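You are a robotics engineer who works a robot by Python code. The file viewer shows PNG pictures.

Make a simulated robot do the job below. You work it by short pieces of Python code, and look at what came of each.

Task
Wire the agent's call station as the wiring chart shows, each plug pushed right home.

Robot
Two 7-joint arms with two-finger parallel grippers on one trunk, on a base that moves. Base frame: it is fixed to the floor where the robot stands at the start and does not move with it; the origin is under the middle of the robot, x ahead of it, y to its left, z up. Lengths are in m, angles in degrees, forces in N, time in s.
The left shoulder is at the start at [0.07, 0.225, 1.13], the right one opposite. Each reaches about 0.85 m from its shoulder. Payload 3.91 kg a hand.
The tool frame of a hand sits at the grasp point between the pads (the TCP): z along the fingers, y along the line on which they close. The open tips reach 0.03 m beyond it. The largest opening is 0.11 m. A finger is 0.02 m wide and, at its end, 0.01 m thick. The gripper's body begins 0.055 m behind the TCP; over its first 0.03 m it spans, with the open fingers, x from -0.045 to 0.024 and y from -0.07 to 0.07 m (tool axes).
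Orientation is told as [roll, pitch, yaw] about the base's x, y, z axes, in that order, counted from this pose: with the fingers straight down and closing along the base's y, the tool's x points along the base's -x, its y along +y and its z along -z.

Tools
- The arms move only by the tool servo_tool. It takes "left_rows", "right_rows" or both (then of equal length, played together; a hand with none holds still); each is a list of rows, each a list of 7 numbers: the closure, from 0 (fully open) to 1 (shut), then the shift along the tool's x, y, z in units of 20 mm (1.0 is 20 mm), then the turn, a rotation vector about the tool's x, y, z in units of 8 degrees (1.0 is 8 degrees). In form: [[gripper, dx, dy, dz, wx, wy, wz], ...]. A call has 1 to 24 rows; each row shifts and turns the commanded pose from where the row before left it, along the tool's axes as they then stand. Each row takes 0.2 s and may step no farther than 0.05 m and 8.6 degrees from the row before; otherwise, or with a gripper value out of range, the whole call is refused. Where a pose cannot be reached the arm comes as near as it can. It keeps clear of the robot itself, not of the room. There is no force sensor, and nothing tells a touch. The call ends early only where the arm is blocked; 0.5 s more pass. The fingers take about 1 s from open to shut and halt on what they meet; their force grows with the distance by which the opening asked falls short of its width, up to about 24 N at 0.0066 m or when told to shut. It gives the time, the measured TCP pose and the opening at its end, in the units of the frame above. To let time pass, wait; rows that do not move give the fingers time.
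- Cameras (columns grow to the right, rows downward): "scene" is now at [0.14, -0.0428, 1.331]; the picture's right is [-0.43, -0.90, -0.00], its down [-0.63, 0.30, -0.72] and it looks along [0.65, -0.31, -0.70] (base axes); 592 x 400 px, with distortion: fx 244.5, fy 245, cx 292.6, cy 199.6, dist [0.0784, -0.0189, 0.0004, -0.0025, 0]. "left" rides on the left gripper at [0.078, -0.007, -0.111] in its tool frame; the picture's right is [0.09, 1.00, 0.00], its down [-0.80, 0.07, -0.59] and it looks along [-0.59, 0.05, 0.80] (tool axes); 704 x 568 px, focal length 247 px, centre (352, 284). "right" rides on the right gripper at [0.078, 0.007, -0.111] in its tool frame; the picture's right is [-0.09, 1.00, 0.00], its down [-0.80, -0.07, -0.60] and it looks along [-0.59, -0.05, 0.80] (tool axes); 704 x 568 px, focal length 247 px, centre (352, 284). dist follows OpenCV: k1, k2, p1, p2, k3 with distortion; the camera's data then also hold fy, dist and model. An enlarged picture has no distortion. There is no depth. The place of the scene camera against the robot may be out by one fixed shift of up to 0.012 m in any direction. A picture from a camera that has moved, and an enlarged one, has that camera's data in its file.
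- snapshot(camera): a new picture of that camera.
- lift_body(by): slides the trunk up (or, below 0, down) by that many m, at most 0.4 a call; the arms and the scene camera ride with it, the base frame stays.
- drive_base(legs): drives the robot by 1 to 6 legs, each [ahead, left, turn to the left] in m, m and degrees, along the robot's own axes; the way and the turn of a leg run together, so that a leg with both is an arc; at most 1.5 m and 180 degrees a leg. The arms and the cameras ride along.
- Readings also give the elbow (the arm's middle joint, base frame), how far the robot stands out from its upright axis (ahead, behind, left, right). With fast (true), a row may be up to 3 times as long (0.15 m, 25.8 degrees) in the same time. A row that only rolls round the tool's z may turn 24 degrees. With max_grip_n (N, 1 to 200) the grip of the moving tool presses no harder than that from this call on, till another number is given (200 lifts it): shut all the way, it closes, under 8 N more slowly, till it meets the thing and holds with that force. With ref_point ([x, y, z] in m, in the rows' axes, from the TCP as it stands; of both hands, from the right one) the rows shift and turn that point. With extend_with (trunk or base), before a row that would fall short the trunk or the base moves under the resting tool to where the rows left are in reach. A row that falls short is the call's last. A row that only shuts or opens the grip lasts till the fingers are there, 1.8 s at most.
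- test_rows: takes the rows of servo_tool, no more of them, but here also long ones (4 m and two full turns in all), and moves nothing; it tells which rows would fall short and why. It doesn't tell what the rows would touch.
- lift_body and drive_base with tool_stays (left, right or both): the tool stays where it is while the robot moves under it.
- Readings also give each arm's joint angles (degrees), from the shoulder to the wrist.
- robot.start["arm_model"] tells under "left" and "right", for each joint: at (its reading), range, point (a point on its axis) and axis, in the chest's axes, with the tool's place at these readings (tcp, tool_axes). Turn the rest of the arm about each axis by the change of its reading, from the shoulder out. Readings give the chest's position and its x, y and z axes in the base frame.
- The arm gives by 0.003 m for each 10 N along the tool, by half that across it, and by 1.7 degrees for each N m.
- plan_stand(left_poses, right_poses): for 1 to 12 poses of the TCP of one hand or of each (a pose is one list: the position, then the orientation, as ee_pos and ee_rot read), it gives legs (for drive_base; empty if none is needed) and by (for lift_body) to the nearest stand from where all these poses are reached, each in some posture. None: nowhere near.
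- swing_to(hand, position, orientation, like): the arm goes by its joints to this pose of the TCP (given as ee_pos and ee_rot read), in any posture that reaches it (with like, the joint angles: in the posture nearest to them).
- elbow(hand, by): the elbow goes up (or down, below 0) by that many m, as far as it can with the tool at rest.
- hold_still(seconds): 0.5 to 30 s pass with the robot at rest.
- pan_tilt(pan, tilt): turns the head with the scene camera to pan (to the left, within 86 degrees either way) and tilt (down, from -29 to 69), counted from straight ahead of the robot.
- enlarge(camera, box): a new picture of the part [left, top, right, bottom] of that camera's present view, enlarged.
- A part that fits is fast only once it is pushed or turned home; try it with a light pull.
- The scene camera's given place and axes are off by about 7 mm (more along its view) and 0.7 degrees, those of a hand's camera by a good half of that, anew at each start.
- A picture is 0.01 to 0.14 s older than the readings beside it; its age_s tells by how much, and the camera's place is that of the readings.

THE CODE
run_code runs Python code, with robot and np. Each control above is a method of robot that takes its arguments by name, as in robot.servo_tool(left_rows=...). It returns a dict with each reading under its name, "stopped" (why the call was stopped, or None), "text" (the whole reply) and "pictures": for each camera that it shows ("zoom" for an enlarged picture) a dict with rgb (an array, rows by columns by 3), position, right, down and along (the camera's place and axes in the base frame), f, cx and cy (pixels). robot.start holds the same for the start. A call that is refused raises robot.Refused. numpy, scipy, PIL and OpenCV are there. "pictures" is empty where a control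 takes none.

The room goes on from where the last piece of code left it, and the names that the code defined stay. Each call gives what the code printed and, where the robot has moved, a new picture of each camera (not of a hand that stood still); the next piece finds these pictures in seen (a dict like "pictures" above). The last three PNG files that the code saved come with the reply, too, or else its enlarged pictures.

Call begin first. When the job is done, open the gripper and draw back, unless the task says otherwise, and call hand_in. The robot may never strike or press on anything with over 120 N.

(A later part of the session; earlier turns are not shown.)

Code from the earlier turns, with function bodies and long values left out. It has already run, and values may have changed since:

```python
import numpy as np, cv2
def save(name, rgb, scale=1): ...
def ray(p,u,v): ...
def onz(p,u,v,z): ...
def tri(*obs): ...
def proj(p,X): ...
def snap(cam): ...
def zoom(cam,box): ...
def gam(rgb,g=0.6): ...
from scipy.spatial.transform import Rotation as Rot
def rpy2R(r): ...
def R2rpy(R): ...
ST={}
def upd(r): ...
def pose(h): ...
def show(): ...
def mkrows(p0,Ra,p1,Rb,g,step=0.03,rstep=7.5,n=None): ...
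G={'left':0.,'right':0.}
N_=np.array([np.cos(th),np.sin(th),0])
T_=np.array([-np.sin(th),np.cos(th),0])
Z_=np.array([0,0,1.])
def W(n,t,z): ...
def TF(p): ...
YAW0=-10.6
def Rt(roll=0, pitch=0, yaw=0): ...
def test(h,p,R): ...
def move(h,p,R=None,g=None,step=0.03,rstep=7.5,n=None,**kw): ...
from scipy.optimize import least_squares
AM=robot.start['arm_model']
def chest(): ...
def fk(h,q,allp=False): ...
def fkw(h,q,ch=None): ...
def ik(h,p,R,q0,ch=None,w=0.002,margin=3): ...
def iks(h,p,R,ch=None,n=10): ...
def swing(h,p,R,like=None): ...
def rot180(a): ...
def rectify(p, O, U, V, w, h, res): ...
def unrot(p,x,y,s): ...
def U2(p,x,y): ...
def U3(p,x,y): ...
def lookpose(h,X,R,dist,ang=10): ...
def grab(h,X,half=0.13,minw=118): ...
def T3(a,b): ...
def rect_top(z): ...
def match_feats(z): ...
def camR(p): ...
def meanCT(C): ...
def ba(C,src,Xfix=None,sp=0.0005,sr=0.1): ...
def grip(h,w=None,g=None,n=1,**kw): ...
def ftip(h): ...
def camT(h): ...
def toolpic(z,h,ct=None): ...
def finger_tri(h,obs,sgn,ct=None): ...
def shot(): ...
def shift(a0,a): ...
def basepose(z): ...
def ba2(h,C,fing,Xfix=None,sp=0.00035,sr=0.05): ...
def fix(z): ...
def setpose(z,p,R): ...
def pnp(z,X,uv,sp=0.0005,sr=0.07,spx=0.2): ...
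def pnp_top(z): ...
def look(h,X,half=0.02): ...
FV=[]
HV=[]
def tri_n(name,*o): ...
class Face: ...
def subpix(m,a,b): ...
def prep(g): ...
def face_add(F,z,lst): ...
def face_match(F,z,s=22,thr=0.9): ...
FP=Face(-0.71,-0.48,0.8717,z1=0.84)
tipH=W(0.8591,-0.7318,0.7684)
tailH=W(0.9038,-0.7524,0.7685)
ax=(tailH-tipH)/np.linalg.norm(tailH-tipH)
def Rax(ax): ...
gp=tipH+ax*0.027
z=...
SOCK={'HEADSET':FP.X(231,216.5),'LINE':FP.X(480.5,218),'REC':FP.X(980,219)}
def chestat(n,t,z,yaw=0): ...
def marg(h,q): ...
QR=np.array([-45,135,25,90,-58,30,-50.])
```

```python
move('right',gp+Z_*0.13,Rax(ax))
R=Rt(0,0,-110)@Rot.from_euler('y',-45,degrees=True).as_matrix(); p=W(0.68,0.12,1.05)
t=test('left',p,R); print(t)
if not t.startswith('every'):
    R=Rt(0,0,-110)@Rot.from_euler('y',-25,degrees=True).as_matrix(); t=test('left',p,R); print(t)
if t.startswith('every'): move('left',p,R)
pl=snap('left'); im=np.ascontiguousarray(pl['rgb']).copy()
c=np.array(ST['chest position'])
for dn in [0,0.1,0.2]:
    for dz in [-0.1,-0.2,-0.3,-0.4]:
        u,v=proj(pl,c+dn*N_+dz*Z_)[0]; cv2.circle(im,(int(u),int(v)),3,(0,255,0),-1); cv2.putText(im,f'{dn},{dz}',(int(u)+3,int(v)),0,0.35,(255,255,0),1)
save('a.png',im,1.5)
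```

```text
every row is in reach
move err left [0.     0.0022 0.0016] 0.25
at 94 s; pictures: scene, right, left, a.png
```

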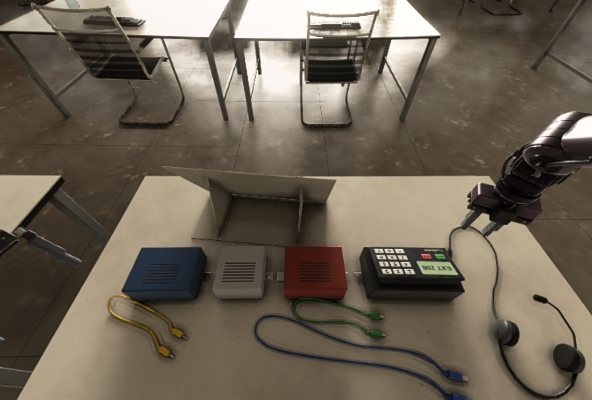

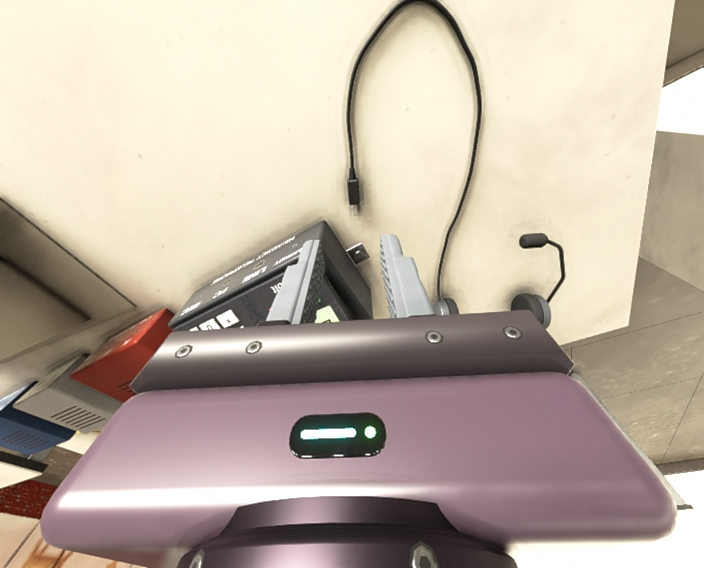

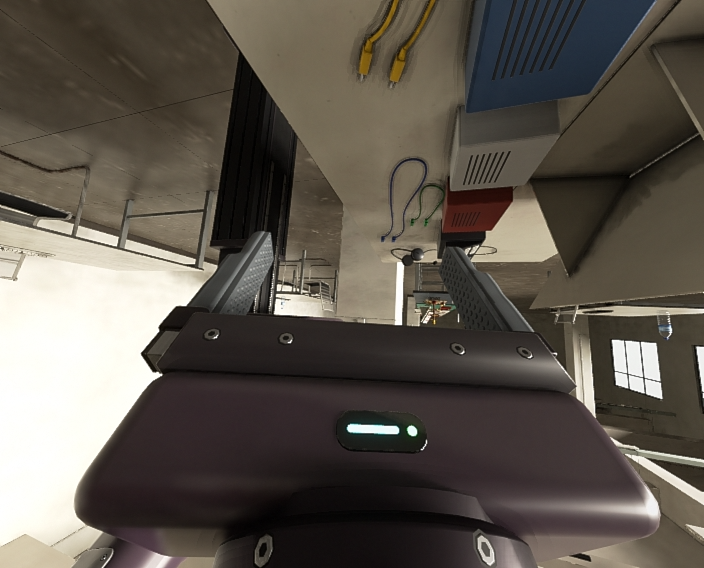

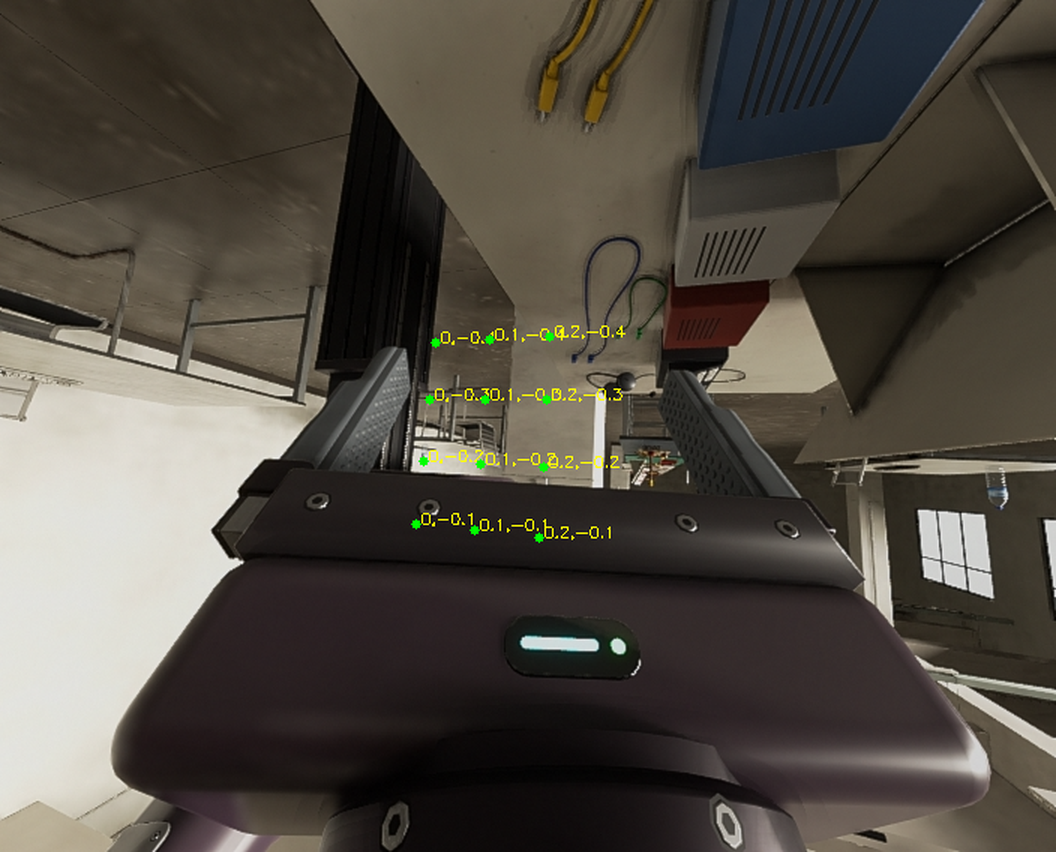

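```python
move('left',W(0.76,0.10,1.12),Rt(0,0,-110))
upd(robot.drive_base(legs=[[0.05,0,0]],tool_stays='both'))
upd(robot.lift_body(by=-0.14,tool_stays='both'))
show()
def rel(h,d=(0,0,0),rv=(0,0,0),n=None,step=0.01,**kw):
    # d, rv (deg) in base axes
    p,R=pose(h); Rb=Rot.from_rotvec(np.radians(rv)).as_matrix()@R
    rows=mkrows(p,R,p+np.array(d),Rb,G[h],step,4,n)
    return upd(robot.servo_tool(**{h+'_rows':rows},**kw))
def plugmodel(kind):
    # x from the tip toward the cable
    L={'jack':(0.0138,0.0398,0.012,0.012,0.0035,0.0035)}[kind]; return L
def boxlines(x0,x1,w,h):
    c=np.array([[x,y,z] for x in(x0,x1) for y in(-w/2,w/2) for z in(-h/2,h/2)])
    return [(c[i],c[j]) for i in range(8) for j in range(i) if (c[i]!=c[j]).sum()==1]
def overlay(z,tip,R,kind,sc=1.5,g=0.7,extra=()):
    im=cv2.resize(gam(z['rgb'],g),None,fx=sc,fy=sc,interpolation=cv2.INTER_CUBIC)
    a,b,w,h,w2,h2=plugmodel(kind)
    def P(X): return tuple(((proj(z,X)[0]+0.5)*sc*16-8).round().astype(int).tolist())
    for l,col in ((boxlines(a,b,w,h),(0,255,255)),(boxlines(0,a,w2,h2),(255,0,255))):
        for p,q in l: cv2.line(im,P(tip+R@p),P(tip+R@q),col,1,cv2.LINE_AA,4)
    for X in extra: cv2.circle(im,P(X),32,(255,0,0),1,cv2.LINE_AA,4)
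    return im
gp=tipH+ax*0.0275; gp[2]=0.7938
print(test('right',gp,Rax(ax)))
move('right',gp+Z_*0.04,Rax(ax)); move('right',gp+Z_*0.014,Rax(ax),step=0.01)
z=look('right',tipH+ax*0.027); save('a.png',overlay(z,tipH,Rax(ax),'jack'))
print(TF(pose('right')[0]-gp))
```

```text
time_s 101.6
left_ee_pos [0.7643, -0.0429, 1.119]
left_ee_rot [0.1, 0.0, -120.8]
left_gripper_width 0.1101
left_joint angles [15.6, 144.4, 3.4, 115.6, -82.7, 56.7, 3.3]
left_elbow [0.4702, 0.0297, 1.3528]
right_ee_pos [0.7314, -0.8923, 0.924]
right_ee_rot [-0.1, 0.0, 144.9]
right_gripper_width 0.0358
right_joint angles [-22.8, 139.0, -3.4, 98.8, -47.6, 38.5, -32.5]
right_elbow [0.4633, -0.8015, 1.3113]
robot x, y, heading [0.3708, -0.3554, -10.8]
stands out [0.55, 0.265, 0.483, 0.52]
chest position [0.3721, -0.3565, 1.1118]
trunk travel left (down, up) [-0.607, 0.333]
every row is in reach
[-0.0005  0.0009  0.0133]
at 104 s; pictures: scene, right, left, a.png
```

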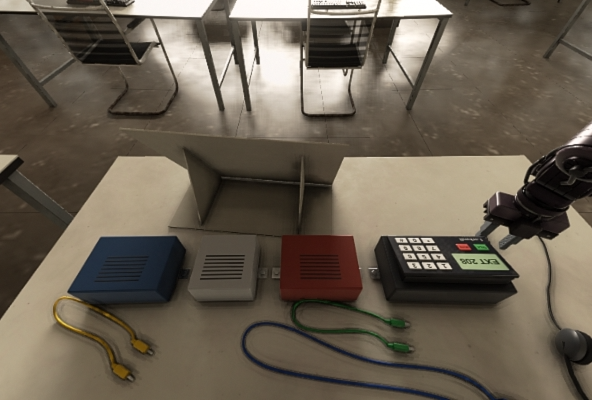

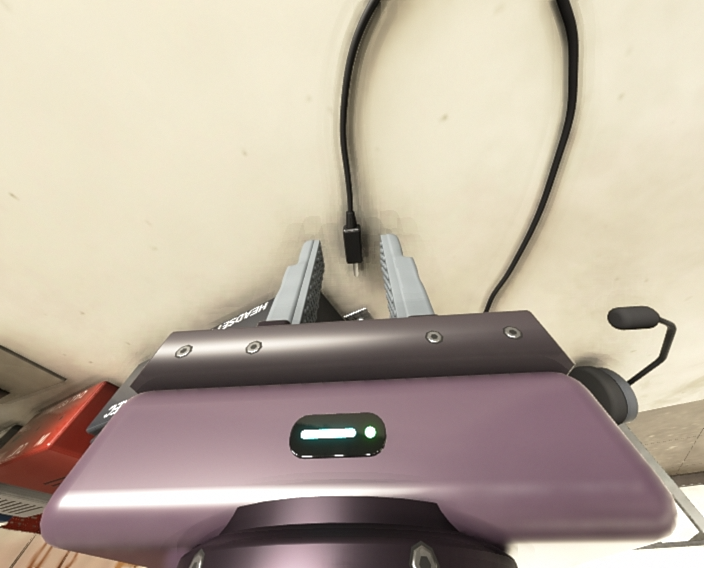

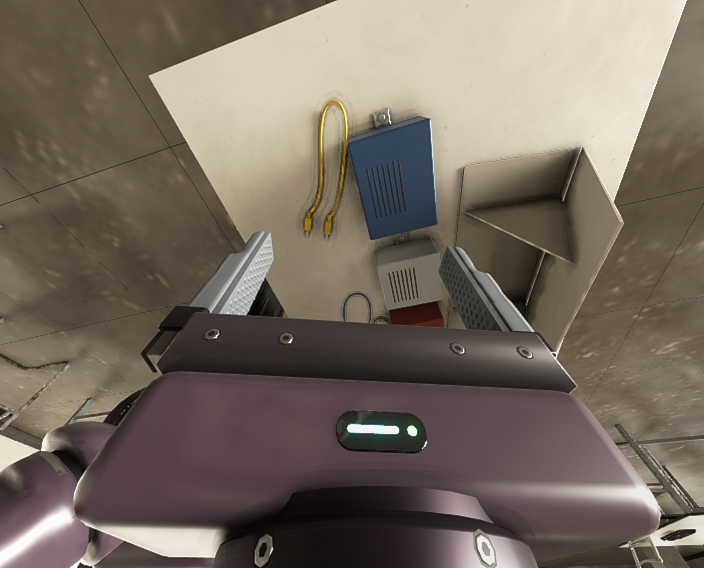

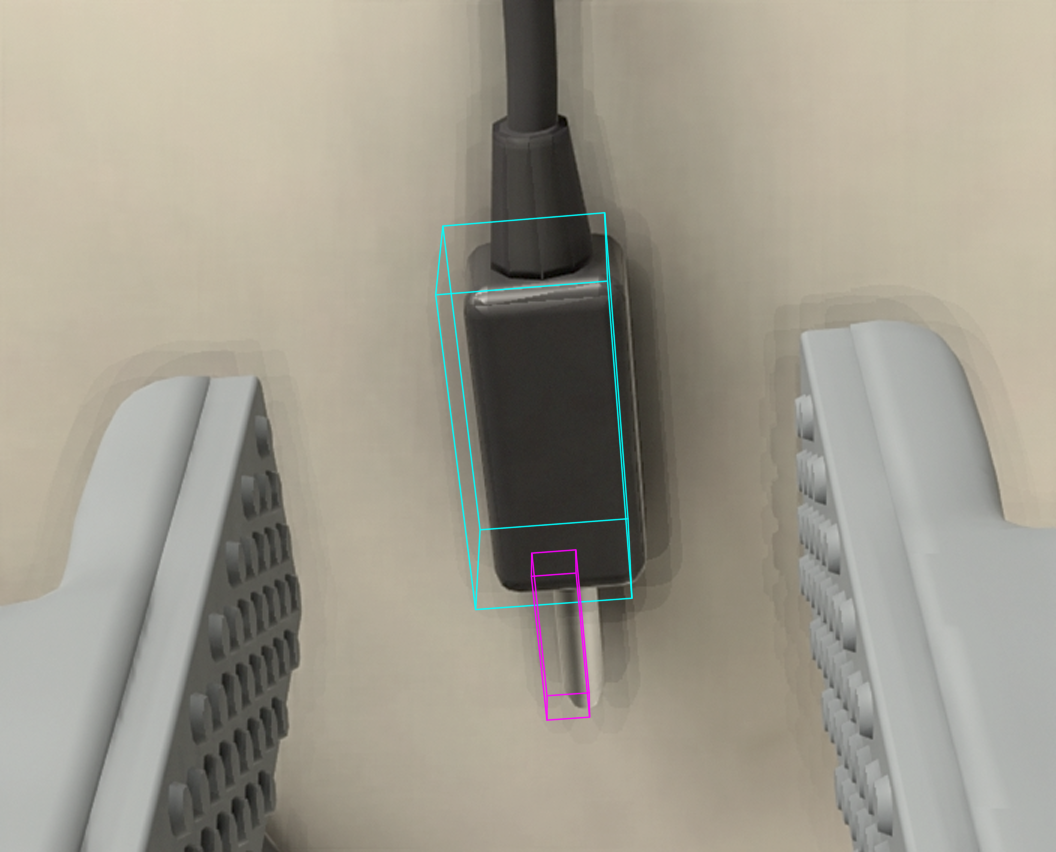

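```python
R=Rax(ax); gp2=gp+R[:,1]*0.0014
move('right',gp2,R,step=0.005)
z0=look('right',tipH+ax*0.027)
print(grip('right',0.016)); print(grip('right',g=1.0)); upd(robot.hold_still(seconds=0.5)); print(ST['right_gripper_width'],TF(pose('right')[0]))
z1=look('right',tipH+ax*0.027)
rel('right',Z_*0.03); upd(robot.hold_still(seconds=0.5))
z2=look('right',tipH+ax*0.027+Z_*0.03); print(ST['right_gripper_width'])
save('a.png',np.hstack([gam(z['rgb'],0.7)[:,130:570] for z in (z0,z1,z2)]))
```

```text
0.016
0.011
0.011 [ 0.8848 -0.7446  0.7968]
0.011
at 108 s; pictures: scene, right, a.png
```

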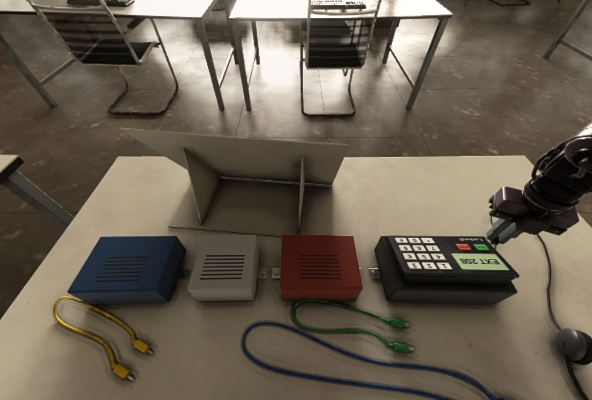

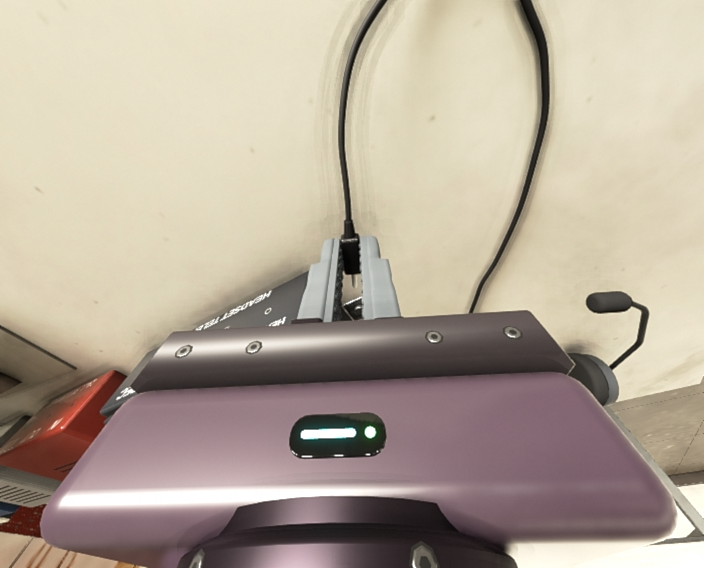

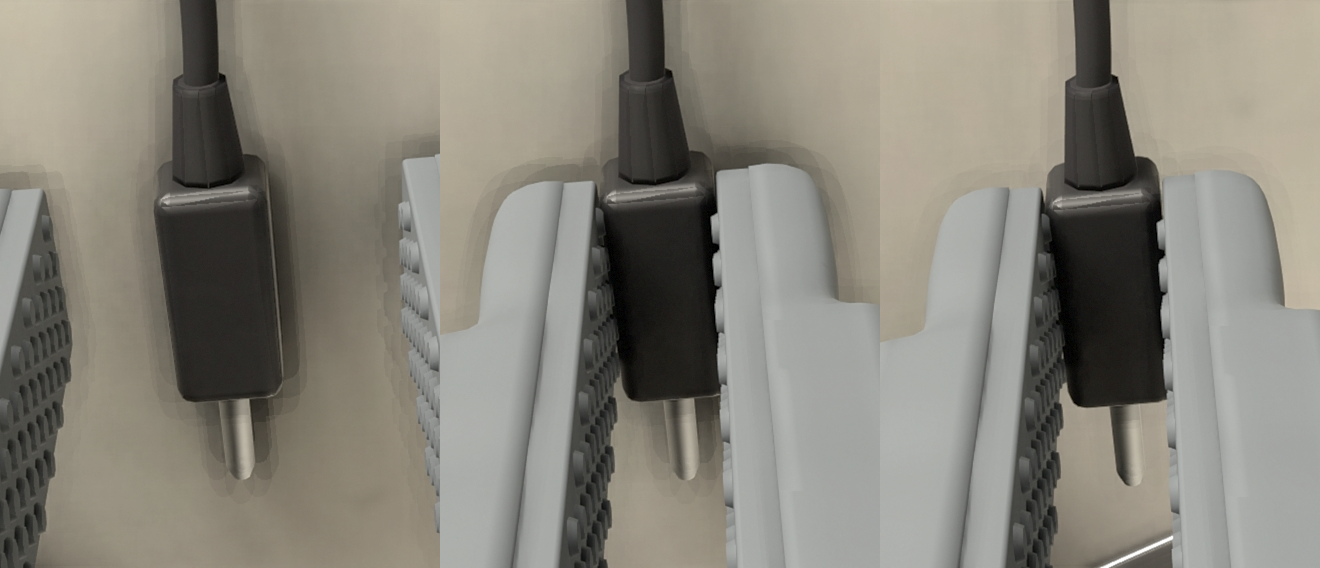

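```python
for z in (z0,z1,z2): print(TF(z['tcp'][0]),TF(z['position']-z['tcp'][1]@camT('right')[0]))
BOX=[292,205,410,300]
def fixedzoom(h,box=None):
    z=dict(zoom(h,box or BOX)); z['hand']=h; z['tcp']=pose(h); return fix(z)
def tool_on_z(z,u,v,zt):
    o,d=ray(toolpic(z,z['hand']),u,v); return o+d*(zt-o[2])/d[2]
tipT=tool_on_z(z2,1129-880+130,481,0.0272); tailT=tool_on_z(z2,1092-880+130,85,0.0272); print(tipT,tailT)
RI=Rt(0,0,180)
p,R=pose('right')
move('right',p+N_*0.035+Z_*0.005,R)
tgt=SOCK['HEADSET']+N_*0.012-RI@tipT; print(TF(tgt))
move('right',tgt+N_*0.01,RI,step=0.02); move('right',tgt,RI,step=0.01); upd(robot.hold_still(seconds=0.5))
def pnp_face(F,z,**kw):
    m=face_match(F,z)
    return pnp(z,[F.feat[a[0]]['X'] for a in m],[a[1] for a in m],**kw) if len(m)>=2 else z
def wide(h,F,box=None):
    z=fixedzoom(h,box or [200,130,500,372]); return pnp_face(F,z,sp=0.001,sr=0.1)
zw=wide('right',FP,[130,130,450,388]); print(zw.get('fit'))
zf=fixedzoom('right'); zf=setpose(zf,zw['position'],camR(zw))
save('a.png',zw['rgb']); 
def camtool(z):
    # tool pose that goes with this picture's camera pose
    t,Rc=camT(z['hand']); R=camR(z)@Rc.T; return z['position']-R@t,R
tp,Rr=camtool(zf); print(TF(tp+Rr@tipT-SOCK['HEADSET'])*1e3,R2rpy(Rr))
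save('b.png',overlay(zf,tp+Rr@tipT,Rr,'jack',extra=[SOCK['HEADSET']]))
```

```text
[ 0.8843 -0.7453  0.7951] [ 0.8843 -0.745   0.7953]
[ 0.8848 -0.7446  0.7968] [ 0.8845 -0.7444  0.7963]
[ 0.8828 -0.7447  0.8244] [ 0.8831 -0.7442  0.8248]
[-0.0279  0.      0.0272] [0.0209 0.0002 0.0272]
move err right [ 0.0018 -0.     -0.0008] 0.1
[ 0.9116 -0.6638  0.8239]
move err right [-0.0017  0.0014  0.0018] 0.41
(10, 0.64, array([-0.31,  0.38, -1.36]), array([ 0.18,  0.01, -0.1 ]))
[12.7839  0.0574 -0.7623] [  0.1925  -0.2061 169.1951]
at 112 s; pictures: scene, right, a.png, b.png
```

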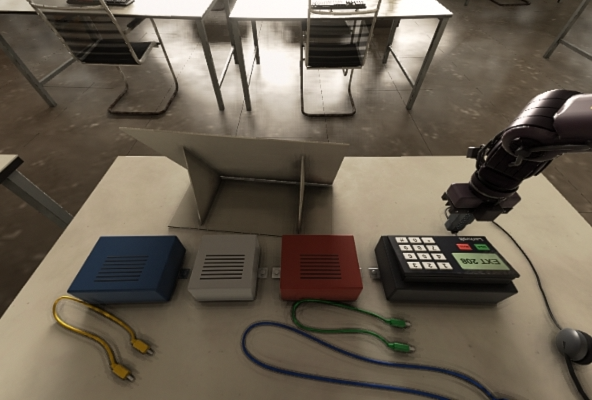

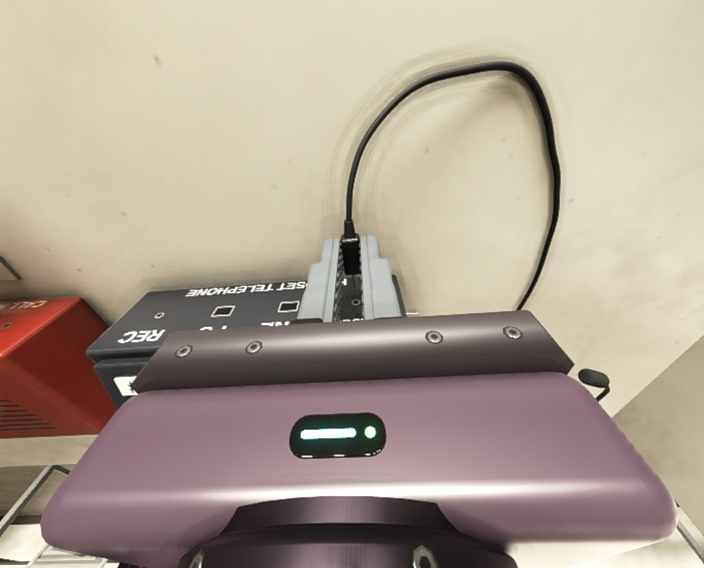

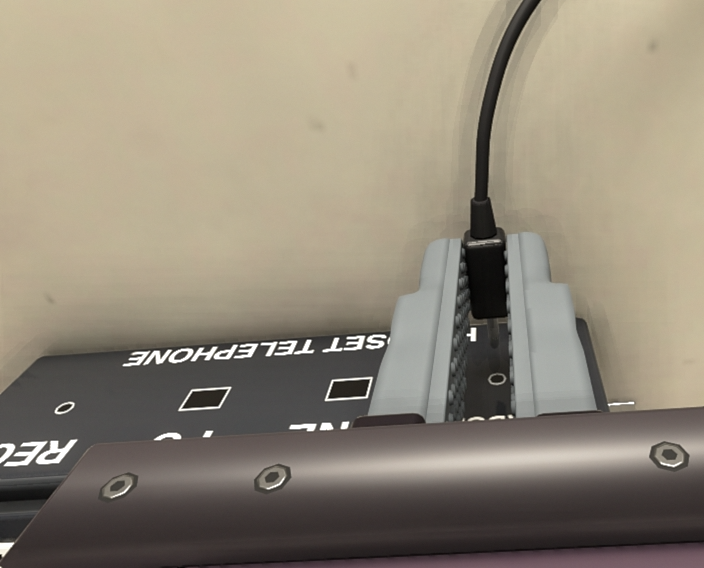

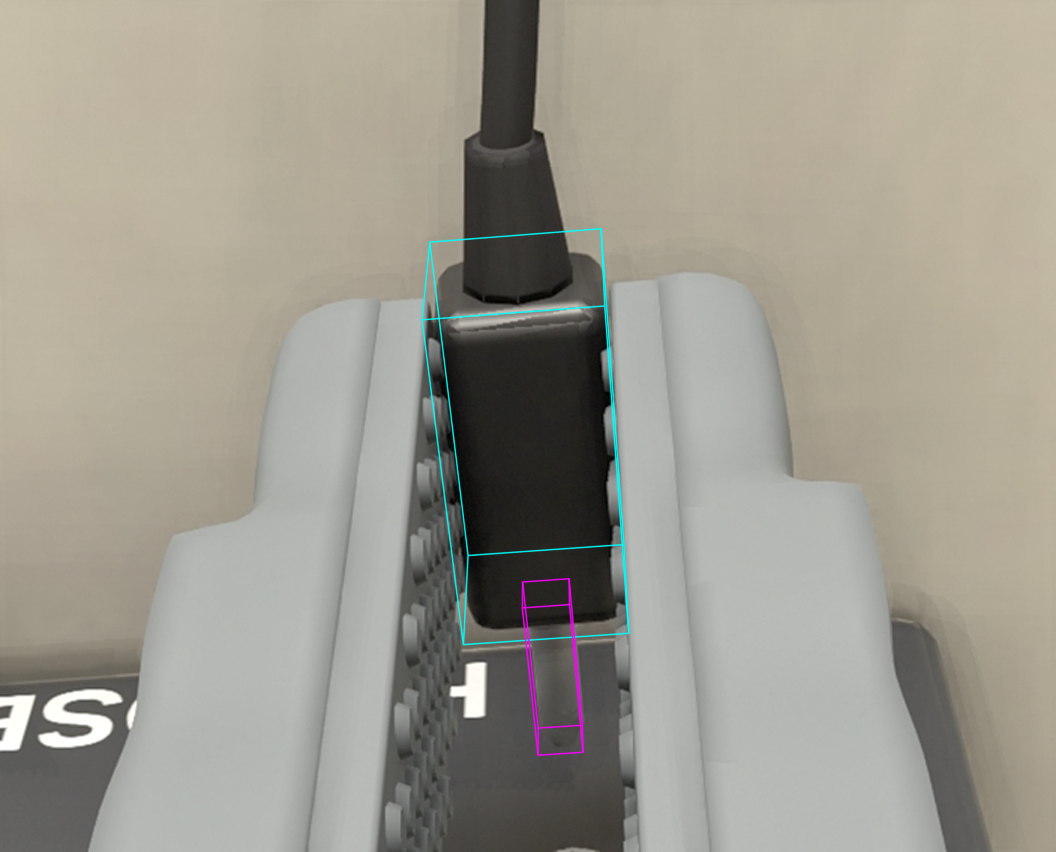

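```python
BOX=[292,228,410,323]
def gmask_ok(z,uv,hw):
    # is this picture point clear of the (nearly shut) gripper?
    o,d=ray(toolpic(z,z['hand']),*uv)
    if d[2]<=0.05: return False
    X=o+d*(-0.055-o[2])/d[2]
    if X[0]<0.0265 and abs(X[1])<0.075: return False
    w=ST[z['hand']+'_gripper_width']/2
    for zz,th in [(0.03,0.011),(0.015,0.016),(0,0.017),(-0.02,0.019),(-0.04,0.021),(-0.055,0.023)]:
        X=o+d*(zz-o[2])/d[2]
        if abs(X[0])<0.0115+0.004 and w-0.0005<abs(X[1])<w+th: return False
    X=o+d*(0.027-o[2])/d[2]
    if abs(X[1])<0.009 and X[0]>-0.018: return False
    return True
def pnp_face(F,z,verbose=False,**kw):
    m=face_match(F,z); mm=[]
    for a in m:
        f=F.feat[a[0]]; x,y=f['x']+a[2][0],f['y']+a[2][1]
        cs=proj(z,[F.X(x+i*f['hw']*0.8,y+j*f['hh']*0.8) for i in(-1,0,1) for j in(-1,1)])
        if all(gmask_ok(z,c,0) for c in cs): mm.append(a)
    if len(mm)<2: print('few feats',len(m),len(mm)); return z
    for it in range(4):
        X=[F.feat[a[0]]['X'] for a in mm]; uv=np.array([a[1] for a in mm]); q=pnp(z,X,uv,**kw); e=np.linalg.norm(proj(q,X)-uv,axis=1)
        if verbose: print([(a[0],round(a[3],2),round(x,2)) for a,x in zip(mm,e)])
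        if e.max()<0.5 or len(mm)<=4: break
        mm.pop(int(e.argmax()))
    return q
zw=pnp_face(FP,zw['raw'] and fix(zw['raw']),True,sp=0.001,sr=0.1); print(zw['fit'])
WB=[130,130,450,388]
def meas(h,F,tipT,S,box=None,pr=True):
    zw=wide(h,F,box or WB); tp,Rr=camtool(zw); e=tp+Rr@tipT-S; e=np.array([e@F.N,e@F.U,e[2]])
    rv=np.degrees(Rot.from_matrix(Rr@Rax(F.N).T).as_rotvec())
    if pr: print('tip-sock mm',(e*1e3).round(2),'rot(n,t,z)',TF(rv).round(2),'read',TF(pose(h)[0]),zw.get('fit',[0])[:3])
    return e,rv,zw
e,rv,zw=meas('right',FP,tipT,SOCK['HEADSET'])
for d in [(0,0,0.0007),(0,0.0005,0),(0,-0.0005,0),(-0.003,0,0),(-0.003,0,0)]:
    rel('right',W(*d)); print(d); e,rv,zw=meas('right',FP,tipT,SOCK['HEADSET'])
save('a.png',zw['rgb'])
```

```text
[(10, 0.97, np.float64(0.66)), (11, 0.97, np.float64(0.85)), (15, 0.97, np.float64(0.39)), (16, 0.97, np.float64(0.07)), (17, 0.96, np.float64(0.18)), (18, 0.98, np.float64(0.46)), (19, 0.98, np.float64(0.52)), (20, 0.98, np.float64(0.6))]
[(10, 0.97, np.float64(1.06)), (15, 0.97, np.float64(0.17)), (16, 0.97, np.float64(0.15)), (17, 0.96, np.float64(0.11)), (18, 0.98, np.float64(0.2)), (19, 0.98, np.float64(0.11)), (20, 0.98, np.float64(0.07))]
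[(15, 0.97, np.float64(0.06)), (16, 0.97, np.float64(0.07)), (17, 0.96, np.float64(0.02)), (18, 0.98, np.float64(0.07)), (19, 0.98, np.float64(0.07)), (20, 0.98, np.float64(0.07))]
(6, 0.04, array([-0.29,  1.1 , -0.73]), array([-0.03, -0.  , -0.04]))
tip-sock mm [12.92  0.18 -0.25] rot(n,t,z) [-0.4   0.15 -0.14] read [ 0.9126 -0.6651  0.8248] (6, 0.04, array([-0.29,  1.1 , -0.73]))
(0, 0, 0.0007)
tip-sock mm [13.03  0.22 -0.22] rot(n,t,z) [-0.4   0.15 -0.14] read [ 0.9127 -0.6651  0.8249] (6, 0.06, array([-0.28,  1.13, -0.79]))
(0, 0.0005, 0)
tip-sock mm [13.02  0.2  -0.21] rot(n,t,z) [-0.4   0.15 -0.14] read [ 0.9127 -0.6651  0.8249] (6, 0.05, array([-0.3 ,  1.11, -0.78]))
(0, -0.0005, 0)
tip-sock mm [13.05  0.2  -0.2 ] rot(n,t,z) [-0.4   0.15 -0.14] read [ 0.9127 -0.6651  0.8249] (6, 0.05, array([-0.27,  1.1 , -0.77]))
(-0.003, 0, 0)
tip-sock mm [ 9.53 -0.1   0.24] rot(n,t,z) [-0.37  0.09 -0.15] read [ 0.9101 -0.6663  0.8242] (6, 0.06, array([-0.6 ,  1.96, -0.25]))
(-0.003, 0, 0)
tip-sock mm [ 6.24 -0.19  0.55] rot(n,t,z) [-0.39  0.07 -0.13] read [ 0.907  -0.6648  0.826 ] (6, 0.04, array([-0.55,  0.98, -0.95]))
at 114 s; pictures: scene, right, a.png
```

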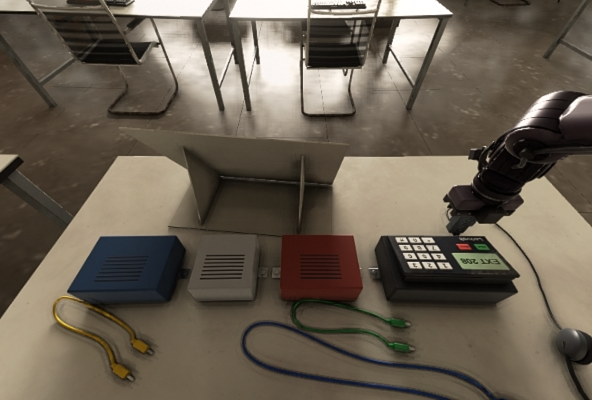

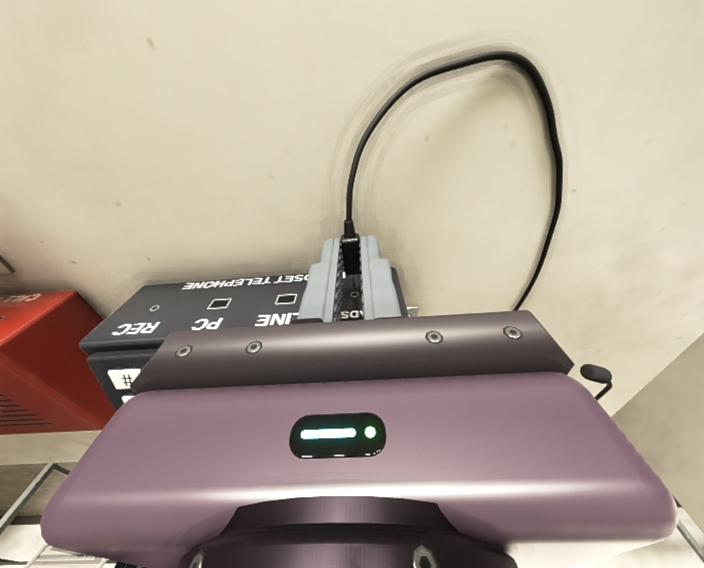

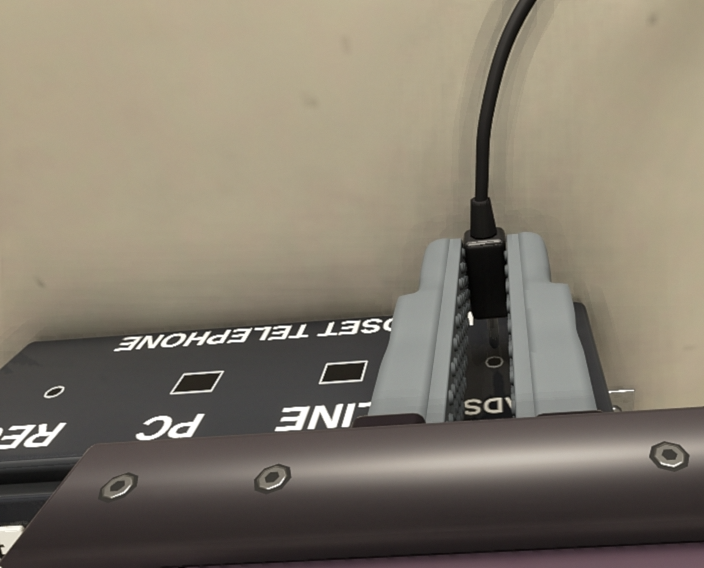

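```python
def face_refine(F,views,ref_first=False,sp=0.0007,sr=0.07,fixed=0):
    # joint fit of feature places and view poses; the first 'fixed' views are trusted
    obs=[]
    for z in views:
        m=face_match(F,z); mm=[]
        for a in m:
            f=F.feat[a[0]]; x,y=f['x']+a[2][0],f['y']+a[2][1]
            cs=proj(z,[F.X(x+i*f['hw']*0.8,y+j*f['hh']*0.8) for i in(-1,0,1) for j in(-1,1)])
            if z.get('free') or all(gmask_ok(z,c,0) for c in cs): mm.append(a)
        obs.append(mm)
    Xi=np.array([f['X'] for f in F.feat]); nX=len(Xi)
    def f(x):
        X=Xi+x[:3*nX].reshape(-1,3); pv=x[3*nX:].reshape(-1,6); res=[]
        for k,(z,mm) in enumerate(zip(views,obs)):
            R=Rot.from_rotvec(pv[k,3:]).as_matrix()@camR(z); c=(X[[a[0] for a in mm]]-z['position']-pv[k,:3])@R
            res.append(((c[:,:2]/c[:,2:]*z['f']+[z['cx'],z['cy']]-np.array([a[1] for a in mm]))/0.15).ravel())
        for k in range(len(views)):
            s=0.1 if k<fixed else 1; res+=[pv[k,:3]/sp/s,pv[k,3:]/np.radians(sr)/s]
        res.append(x[:3*nX]/0.004); return np.concatenate(res)
    s=least_squares(f,np.zeros(3*nX+6*len(views)),x_scale=1e-3,loss='soft_l1',f_scale=2)
    X=Xi+s.x[:3*nX].reshape(-1,3); pv=s.x[3*nX:].reshape(-1,6)
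    for ft,x in zip(F.feat,X): ft['X']=x
    no=2*sum(len(m) for m in obs); print('rms px',np.sqrt(np.mean(s.fun[:no]**2))*0.15,[len(m) for m in obs]); print((TF(pv[:,:3])*1e3).round(2).tolist())
    return X
for z in FV: z['free']=True
X=face_refine(FP,FV+[zw],fixed=3); print(TF(X))
SOCK.update(HEADSET=X[8],LINE=X[9],REC=X[11])
e,rv,zw=meas('right',FP,tipT,SOCK['HEADSET'])
for d in [(0,0.0005,0)]*3:
    rel('right',W(*d)); print(d); e,rv,zw=meas('right',FP,tipT,SOCK['HEADSET'])
def path(h,ds,**kw):
    p,R=pose(h); rows=[[G[h]]+[float(x) for x in R.T@np.array(d)/0.02]+[0.,0.,0.] for d in ds]
    return upd(robot.servo_tool(**{h+'_rows':rows},**kw))
for d in [(0,-0.0005,0)]*3+[(0,0,-0.0005),(0,0,0),(0,0,0.0005)]:
    path('right',[W(*d)+N_*0.003,0*N_,-N_*0.0015,-N_*0.0015]); print('exc',d); e,rv,zw=meas('right',FP,tipT,SOCK['HEADSET'])
```

```text
rms px 0.03471980796038546 [19, 21, 19, 9]
[[0.03, 0.01, 0.04], [-0.01, -0.01, -0.01], [-0.01, 0.0, -0.02], [0.13, -0.43, 0.08]]
[[ 0.8714 -0.658   0.8167]
 [ 0.8714 -0.6484  0.8167]
 [ 0.8714 -0.6243  0.8166]
 [ 0.8714 -0.6062  0.8166]
 [ 0.8715 -0.5691  0.8168]
 [ 0.8715 -0.5596  0.8169]
 [ 0.8717 -0.523   0.8172]
 [ 0.8717 -0.508   0.8172]
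 [ 0.8717 -0.6638  0.7968]
 [ 0.8718 -0.6139  0.7967]
 [ 0.8718 -0.564   0.7966]
 [ 0.872  -0.5141  0.7969]
 [ 0.8714 -0.6503  0.7701]
 [ 0.8714 -0.6343  0.7701]
 [ 0.8714 -0.6182  0.7702]
 [ 0.8715 -0.6022  0.7702]
 [ 0.8715 -0.5861  0.7703]
 [ 0.8715 -0.5701  0.7703]
 [ 0.8715 -0.554   0.7704]
 [ 0.8715 -0.54    0.7705]
 [ 0.8716 -0.529   0.7705]
 [ 0.8717 -0.678   0.8174]]
tip-sock mm [ 6.47 -0.58  0.54] rot(n,t,z) [-0.36  0.05 -0.11] read [ 0.907  -0.6648  0.826 ] (9, 0.03, array([-0.4 ,  0.53, -0.86]))
(0, 0.0005, 0)
tip-sock mm [ 6.51  0.26 -0.48] rot(n,t,z) [-0.33  0.13 -0.14] read [ 0.9061 -0.6638  0.8239] (8, 0.05, array([ 0.23,  0.44, -0.91]))
(0, 0.0005, 0)
tip-sock mm [ 6.37  0.96 -0.13] rot(n,t,z) [-0.35  0.12 -0.14] read [ 0.9061 -0.6634  0.8241] (8, 0.05, array([-0.52,  0.2 , -0.13]))
(0, 0.0005, 0)
tip-sock mm [ 6.41  1.   -0.05] rot(n,t,z) [-0.35  0.11 -0.13] read [ 0.9061 -0.6634  0.8242] (8, 0.04, array([-0.53,  0.27, -0.15]))
exc (0, -0.0005, 0)
tip-sock mm [ 6.83  0.8  -0.48] rot(n,t,z) [-0.37  0.07 -0.12] read [ 0.9065 -0.6636  0.8238] (8, 0.02, array([-0.52,  0.25, -0.15]))
exc (0, -0.0005, 0)
tip-sock mm [7.01 0.25 0.06] rot(n,t,z) [-0.36  0.06 -0.12] read [ 0.9067 -0.6641  0.8243] (8, 0.03, array([-0.2 ,  0.82,  0.1 ]))
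exc (0, -0.0005, 0)
tip-sock mm [ 6.4  -0.02 -0.46] rot(n,t,z) [-0.35  0.07 -0.12] read [ 0.9063 -0.6647  0.8232] (8, 0.03, array([-0.76,  0.93, -0.45]))
exc (0, 0, -0.0005)
tip-sock mm [ 6.34 -0.25 -0.94] rot(n,t,z) [-0.34  0.05 -0.12] read [ 0.9063 -0.6649  0.8228] (9, 0.04, array([-0.76,  0.95, -0.49]))
exc (0, 0, 0)
tip-sock mm [ 6.49 -0.49 -0.33] rot(n,t,z) [-0.35  0.06 -0.12] read [ 0.9064 -0.6651  0.8234] (9, 0.03, array([-0.74,  0.92, -0.45]))
exc (0, 0, 0.0005)
tip-sock mm [6.19 0.03 0.2 ] rot(n,t,z) [-0.34  0.07 -0.12] read [ 0.906  -0.6644  0.8248] (8, 0.04, array([-0.19,  0.59, -0.1 ]))
at 122 s; pictures: scene, 271_zoom.png, 273_zoom.png, 275_zoom.png
```

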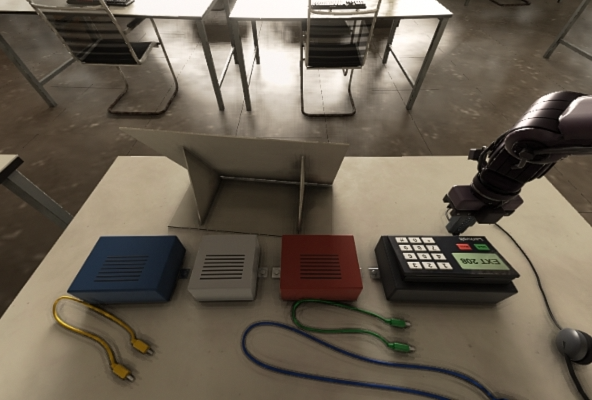

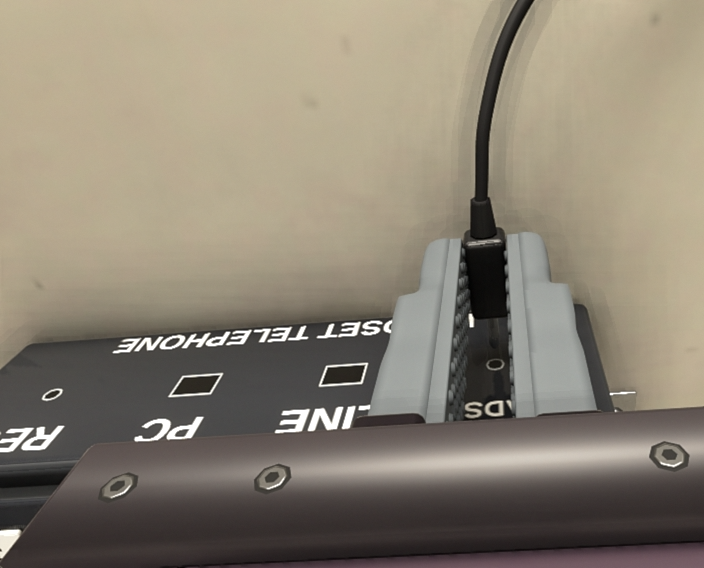

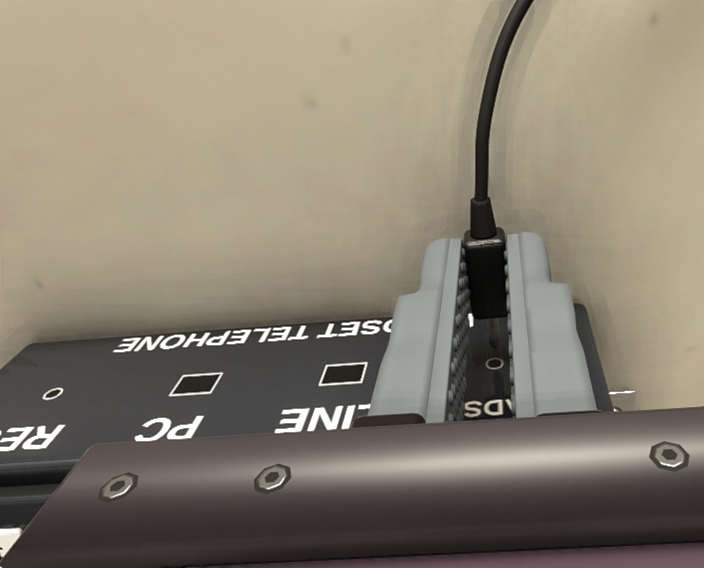

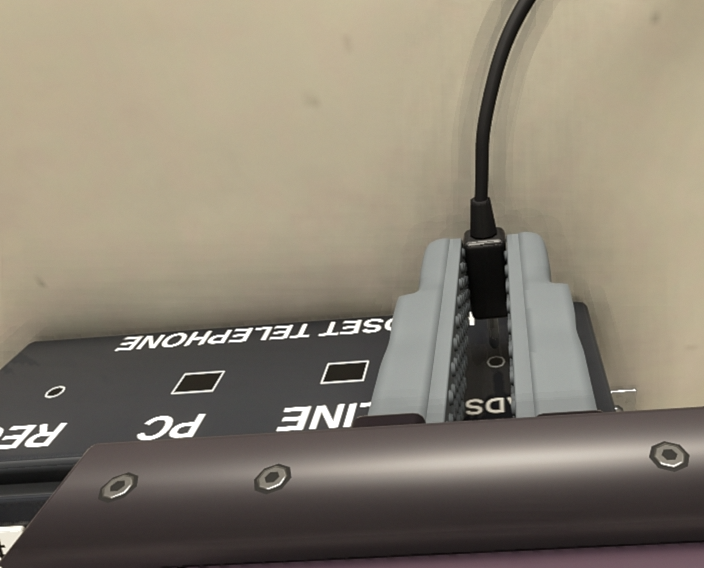

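```python
def crop(z,X,half=0.012,sc=4,g=0.55,extra=()):
    uv=proj(z,X)[0]; d=(X-z['position'])@z['along']; r=half/d*z['f']; n=int(2*r*sc)
    M=np.array([[1/sc,0,uv[0]-r],[0,1/sc,uv[1]-r]]); im=cv2.warpAffine(gam(z['rgb'],g),M,(n,n),flags=cv2.INTER_CUBIC|cv2.WARP_INVERSE_MAP)
    for Y,col in extra:
        q=(proj(z,Y)[0]-(uv-r))*sc; cv2.circle(im,(int(q[0]),int(q[1])),2,col,-1)
    return cv2.resize(im,(440,440),interpolation=cv2.INTER_AREA)
def close(h,zw,tipT,S,**kw):
    zf=setpose(fixedzoom(h),zw['position'],camR(zw)); tp,Rr=camtool(zf)
    return crop(zf,tp+Rr@tipT,extra=[(S,(255,0,0)),(tp+Rr@tipT,(0,255,0))],**kw)
ims=[]
S=SOCK['HEADSET']
rel('right',-N_*0.0045,step=0.0015); e,rv,zw=meas('right',FP,tipT,S); ims.append(close('right',zw,tipT,S))
rel('right',-N_*0.0015-T_*e[1]*0.6-Z_*e[2]*0.6,step=0.001); e,rv,zw=meas('right',FP,tipT,S); ims.append(close('right',zw,tipT,S))
rel('right',-N_*0.0025,step=0.001); e,rv,zw=meas('right',FP,tipT,S); ims.append(close('right',zw,tipT,S))
save('a.png',np.hstack(ims))
```

```text
tip-sock mm [ 2.43 -0.37  0.49] rot(n,t,z) [-0.32  0.13 -0.15] read [ 0.9032 -0.6649  0.824 ] (9, 0.04, array([-0.89,  0.77, -0.34]))
tip-sock mm [ 0.55 -0.04 -0.04] rot(n,t,z) [-0.32  0.1  -0.16] read [ 0.8993 -0.6647  0.8242] (9, 0.04, array([-0.15,  0.8 , -0.02]))
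tip-sock mm [-0.07 -0.12  0.23] rot(n,t,z) [-0.33  0.05 -0.12] read [ 0.8996 -0.664   0.8237] (9, 0.05, array([0.11, 0.19, 0.03]))
at 124 s; pictures: scene, right, a.png
```

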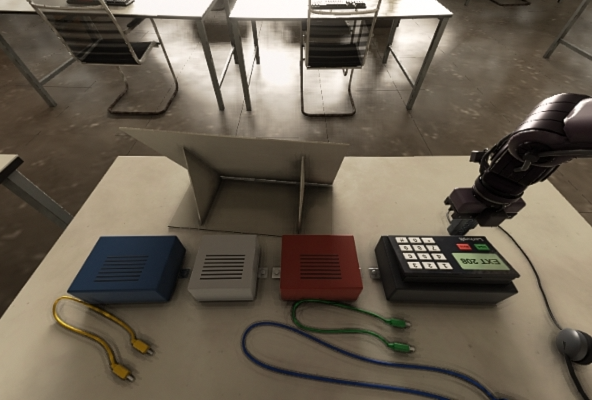

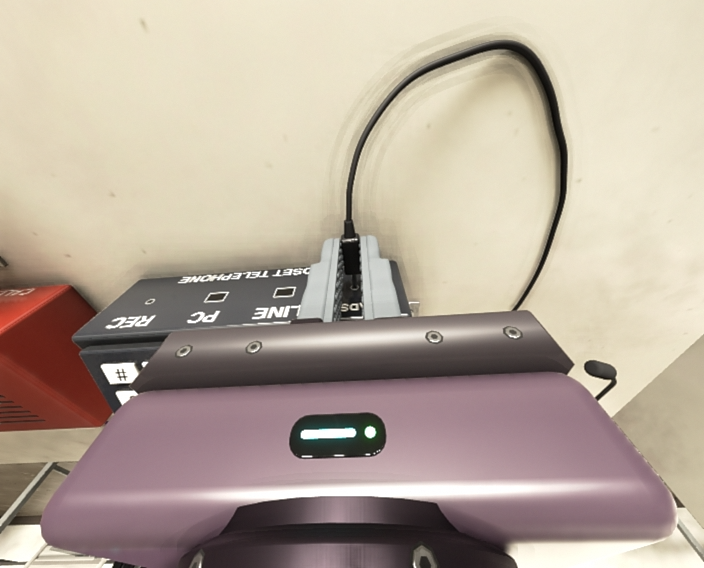

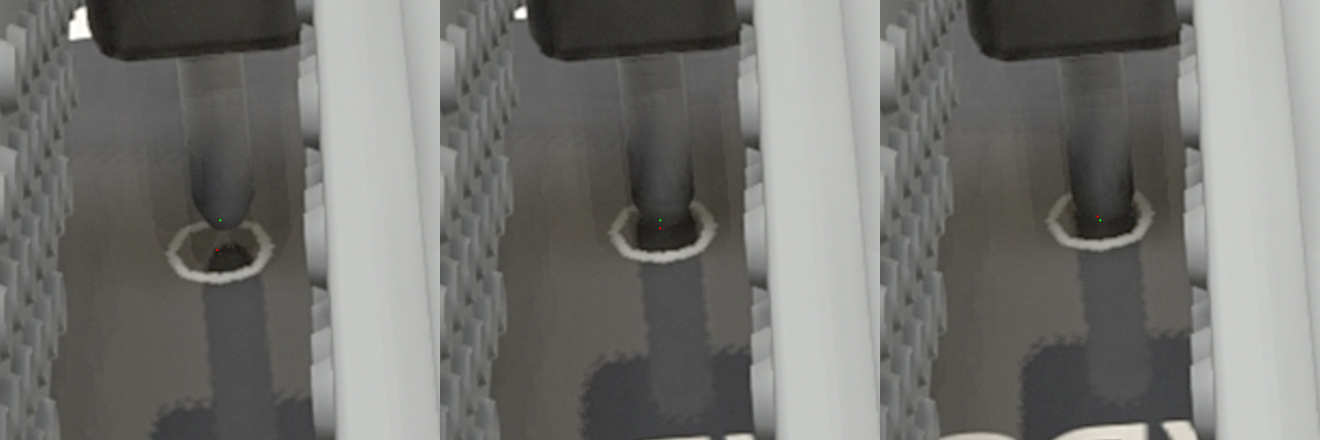

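```python
ims=[]
rel('right',N_*0.0035+Z_*0.0007,step=0.002); e,rv,zw=meas('right',FP,tipT,S); ims.append(close('right',zw,tipT,S))
rel('right',-N_*0.002,step=0.001); e,rv,zw=meas('right',FP,tipT,S); ims.append(close('right',zw,tipT,S))
rel('right',-N_*0.002,step=0.001); e,rv,zw=meas('right',FP,tipT,S); ims.append(close('right',zw,tipT,S))
save('a.png',np.hstack(ims))
```

```text
tip-sock mm [ 1.38 -0.49  0.5 ] rot(n,t,z) [-0.36  0.15 -0.15] read [ 0.9006 -0.6645  0.8247] (10, 0.03, array([-0.16,  0.26, -0.32]))
tip-sock mm [ 0.01 -0.41  0.83] rot(n,t,z) [-0.32  0.13 -0.13] read [ 0.8996 -0.6655  0.8249] (9, 0.05, array([ 0.25,  0.5 , -0.15]))
tip-sock mm [-1.63  0.08  1.41] rot(n,t,z) [-0.31 -0.   -0.16] read [ 0.8977 -0.665   0.8251] (9, 0.05, array([-0.28,  0.62,  0.34]))
at 126 s; pictures: scene, a.png
```

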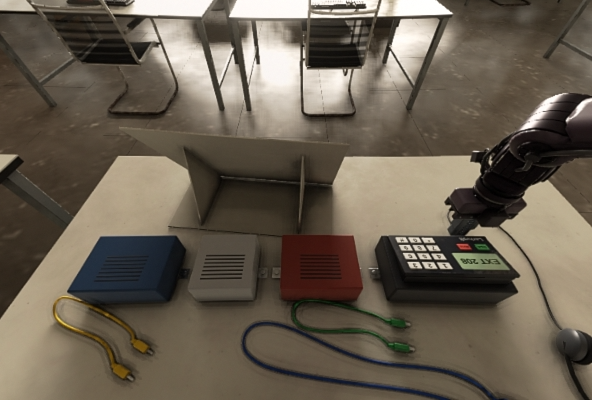

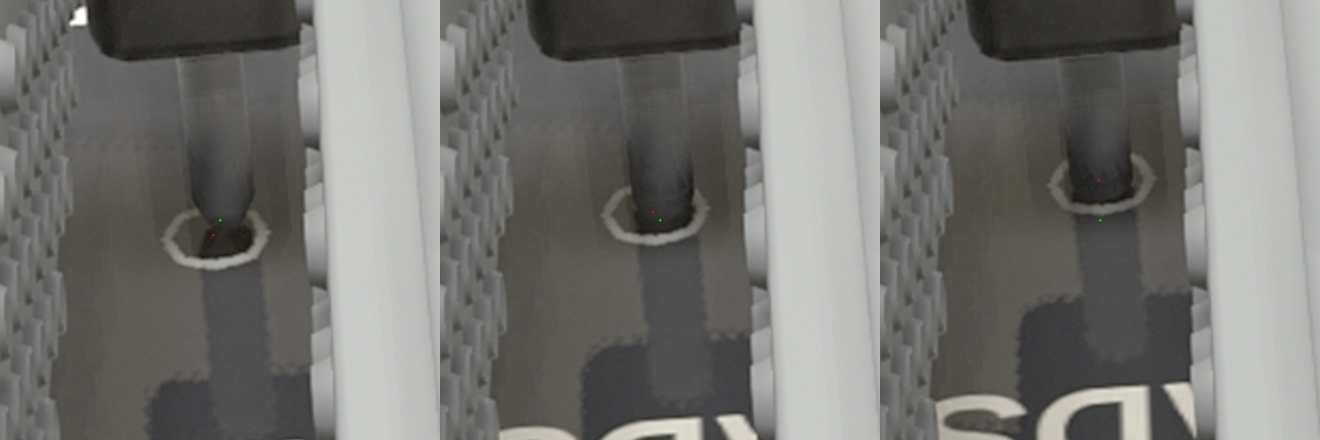

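```python
tipT=tool_on_z(z2,1129-880+130,481,0.0284); print(tipT)
ims=[]; cum=0
for d in [0.003,0.003,0.003,0.002]:
    rel('right',-N_*d,step=0.001); cum+=d; print('cmd',cum); e,rv,zw=meas('right',FP,tipT,S); ims.append(close('right',zw,tipT+[0.01,0,0],S))
save('a.png',np.hstack(ims[-3:]))
```

```text
[-0.0288 -0.0001  0.0284]
cmd 0.003
tip-sock mm [-4.17  0.14  0.27] rot(n,t,z) [-0.39 -0.1  -0.09] read [ 0.8968 -0.6639  0.8253] (12, 0.07, array([-0.96,  0.69, -0.28]))
cmd 0.006
tip-sock mm [-7.12  0.13  0.32] rot(n,t,z) [-0.4  -0.16 -0.1 ] read [ 0.8941 -0.6647  0.8254] (12, 0.05, array([-0.33,  0.57, -0.14]))
cmd 0.009000000000000001
tip-sock mm [-8.19  0.15  0.29] rot(n,t,z) [-0.41 -0.51 -0.05] read [ 0.8917 -0.6645  0.8253] (13, 0.07, array([-0.31,  0.54, -0.17]))
cmd 0.011000000000000001
tip-sock mm [-8.79  0.13  0.32] rot(n,t,z) [-0.37 -0.77 -0.05] read [ 0.8904 -0.6639  0.8269] (13, 0.06, array([ 0.61,  0.6 , -0.73]))
at 129 s; pictures: scene, right, a.png
```

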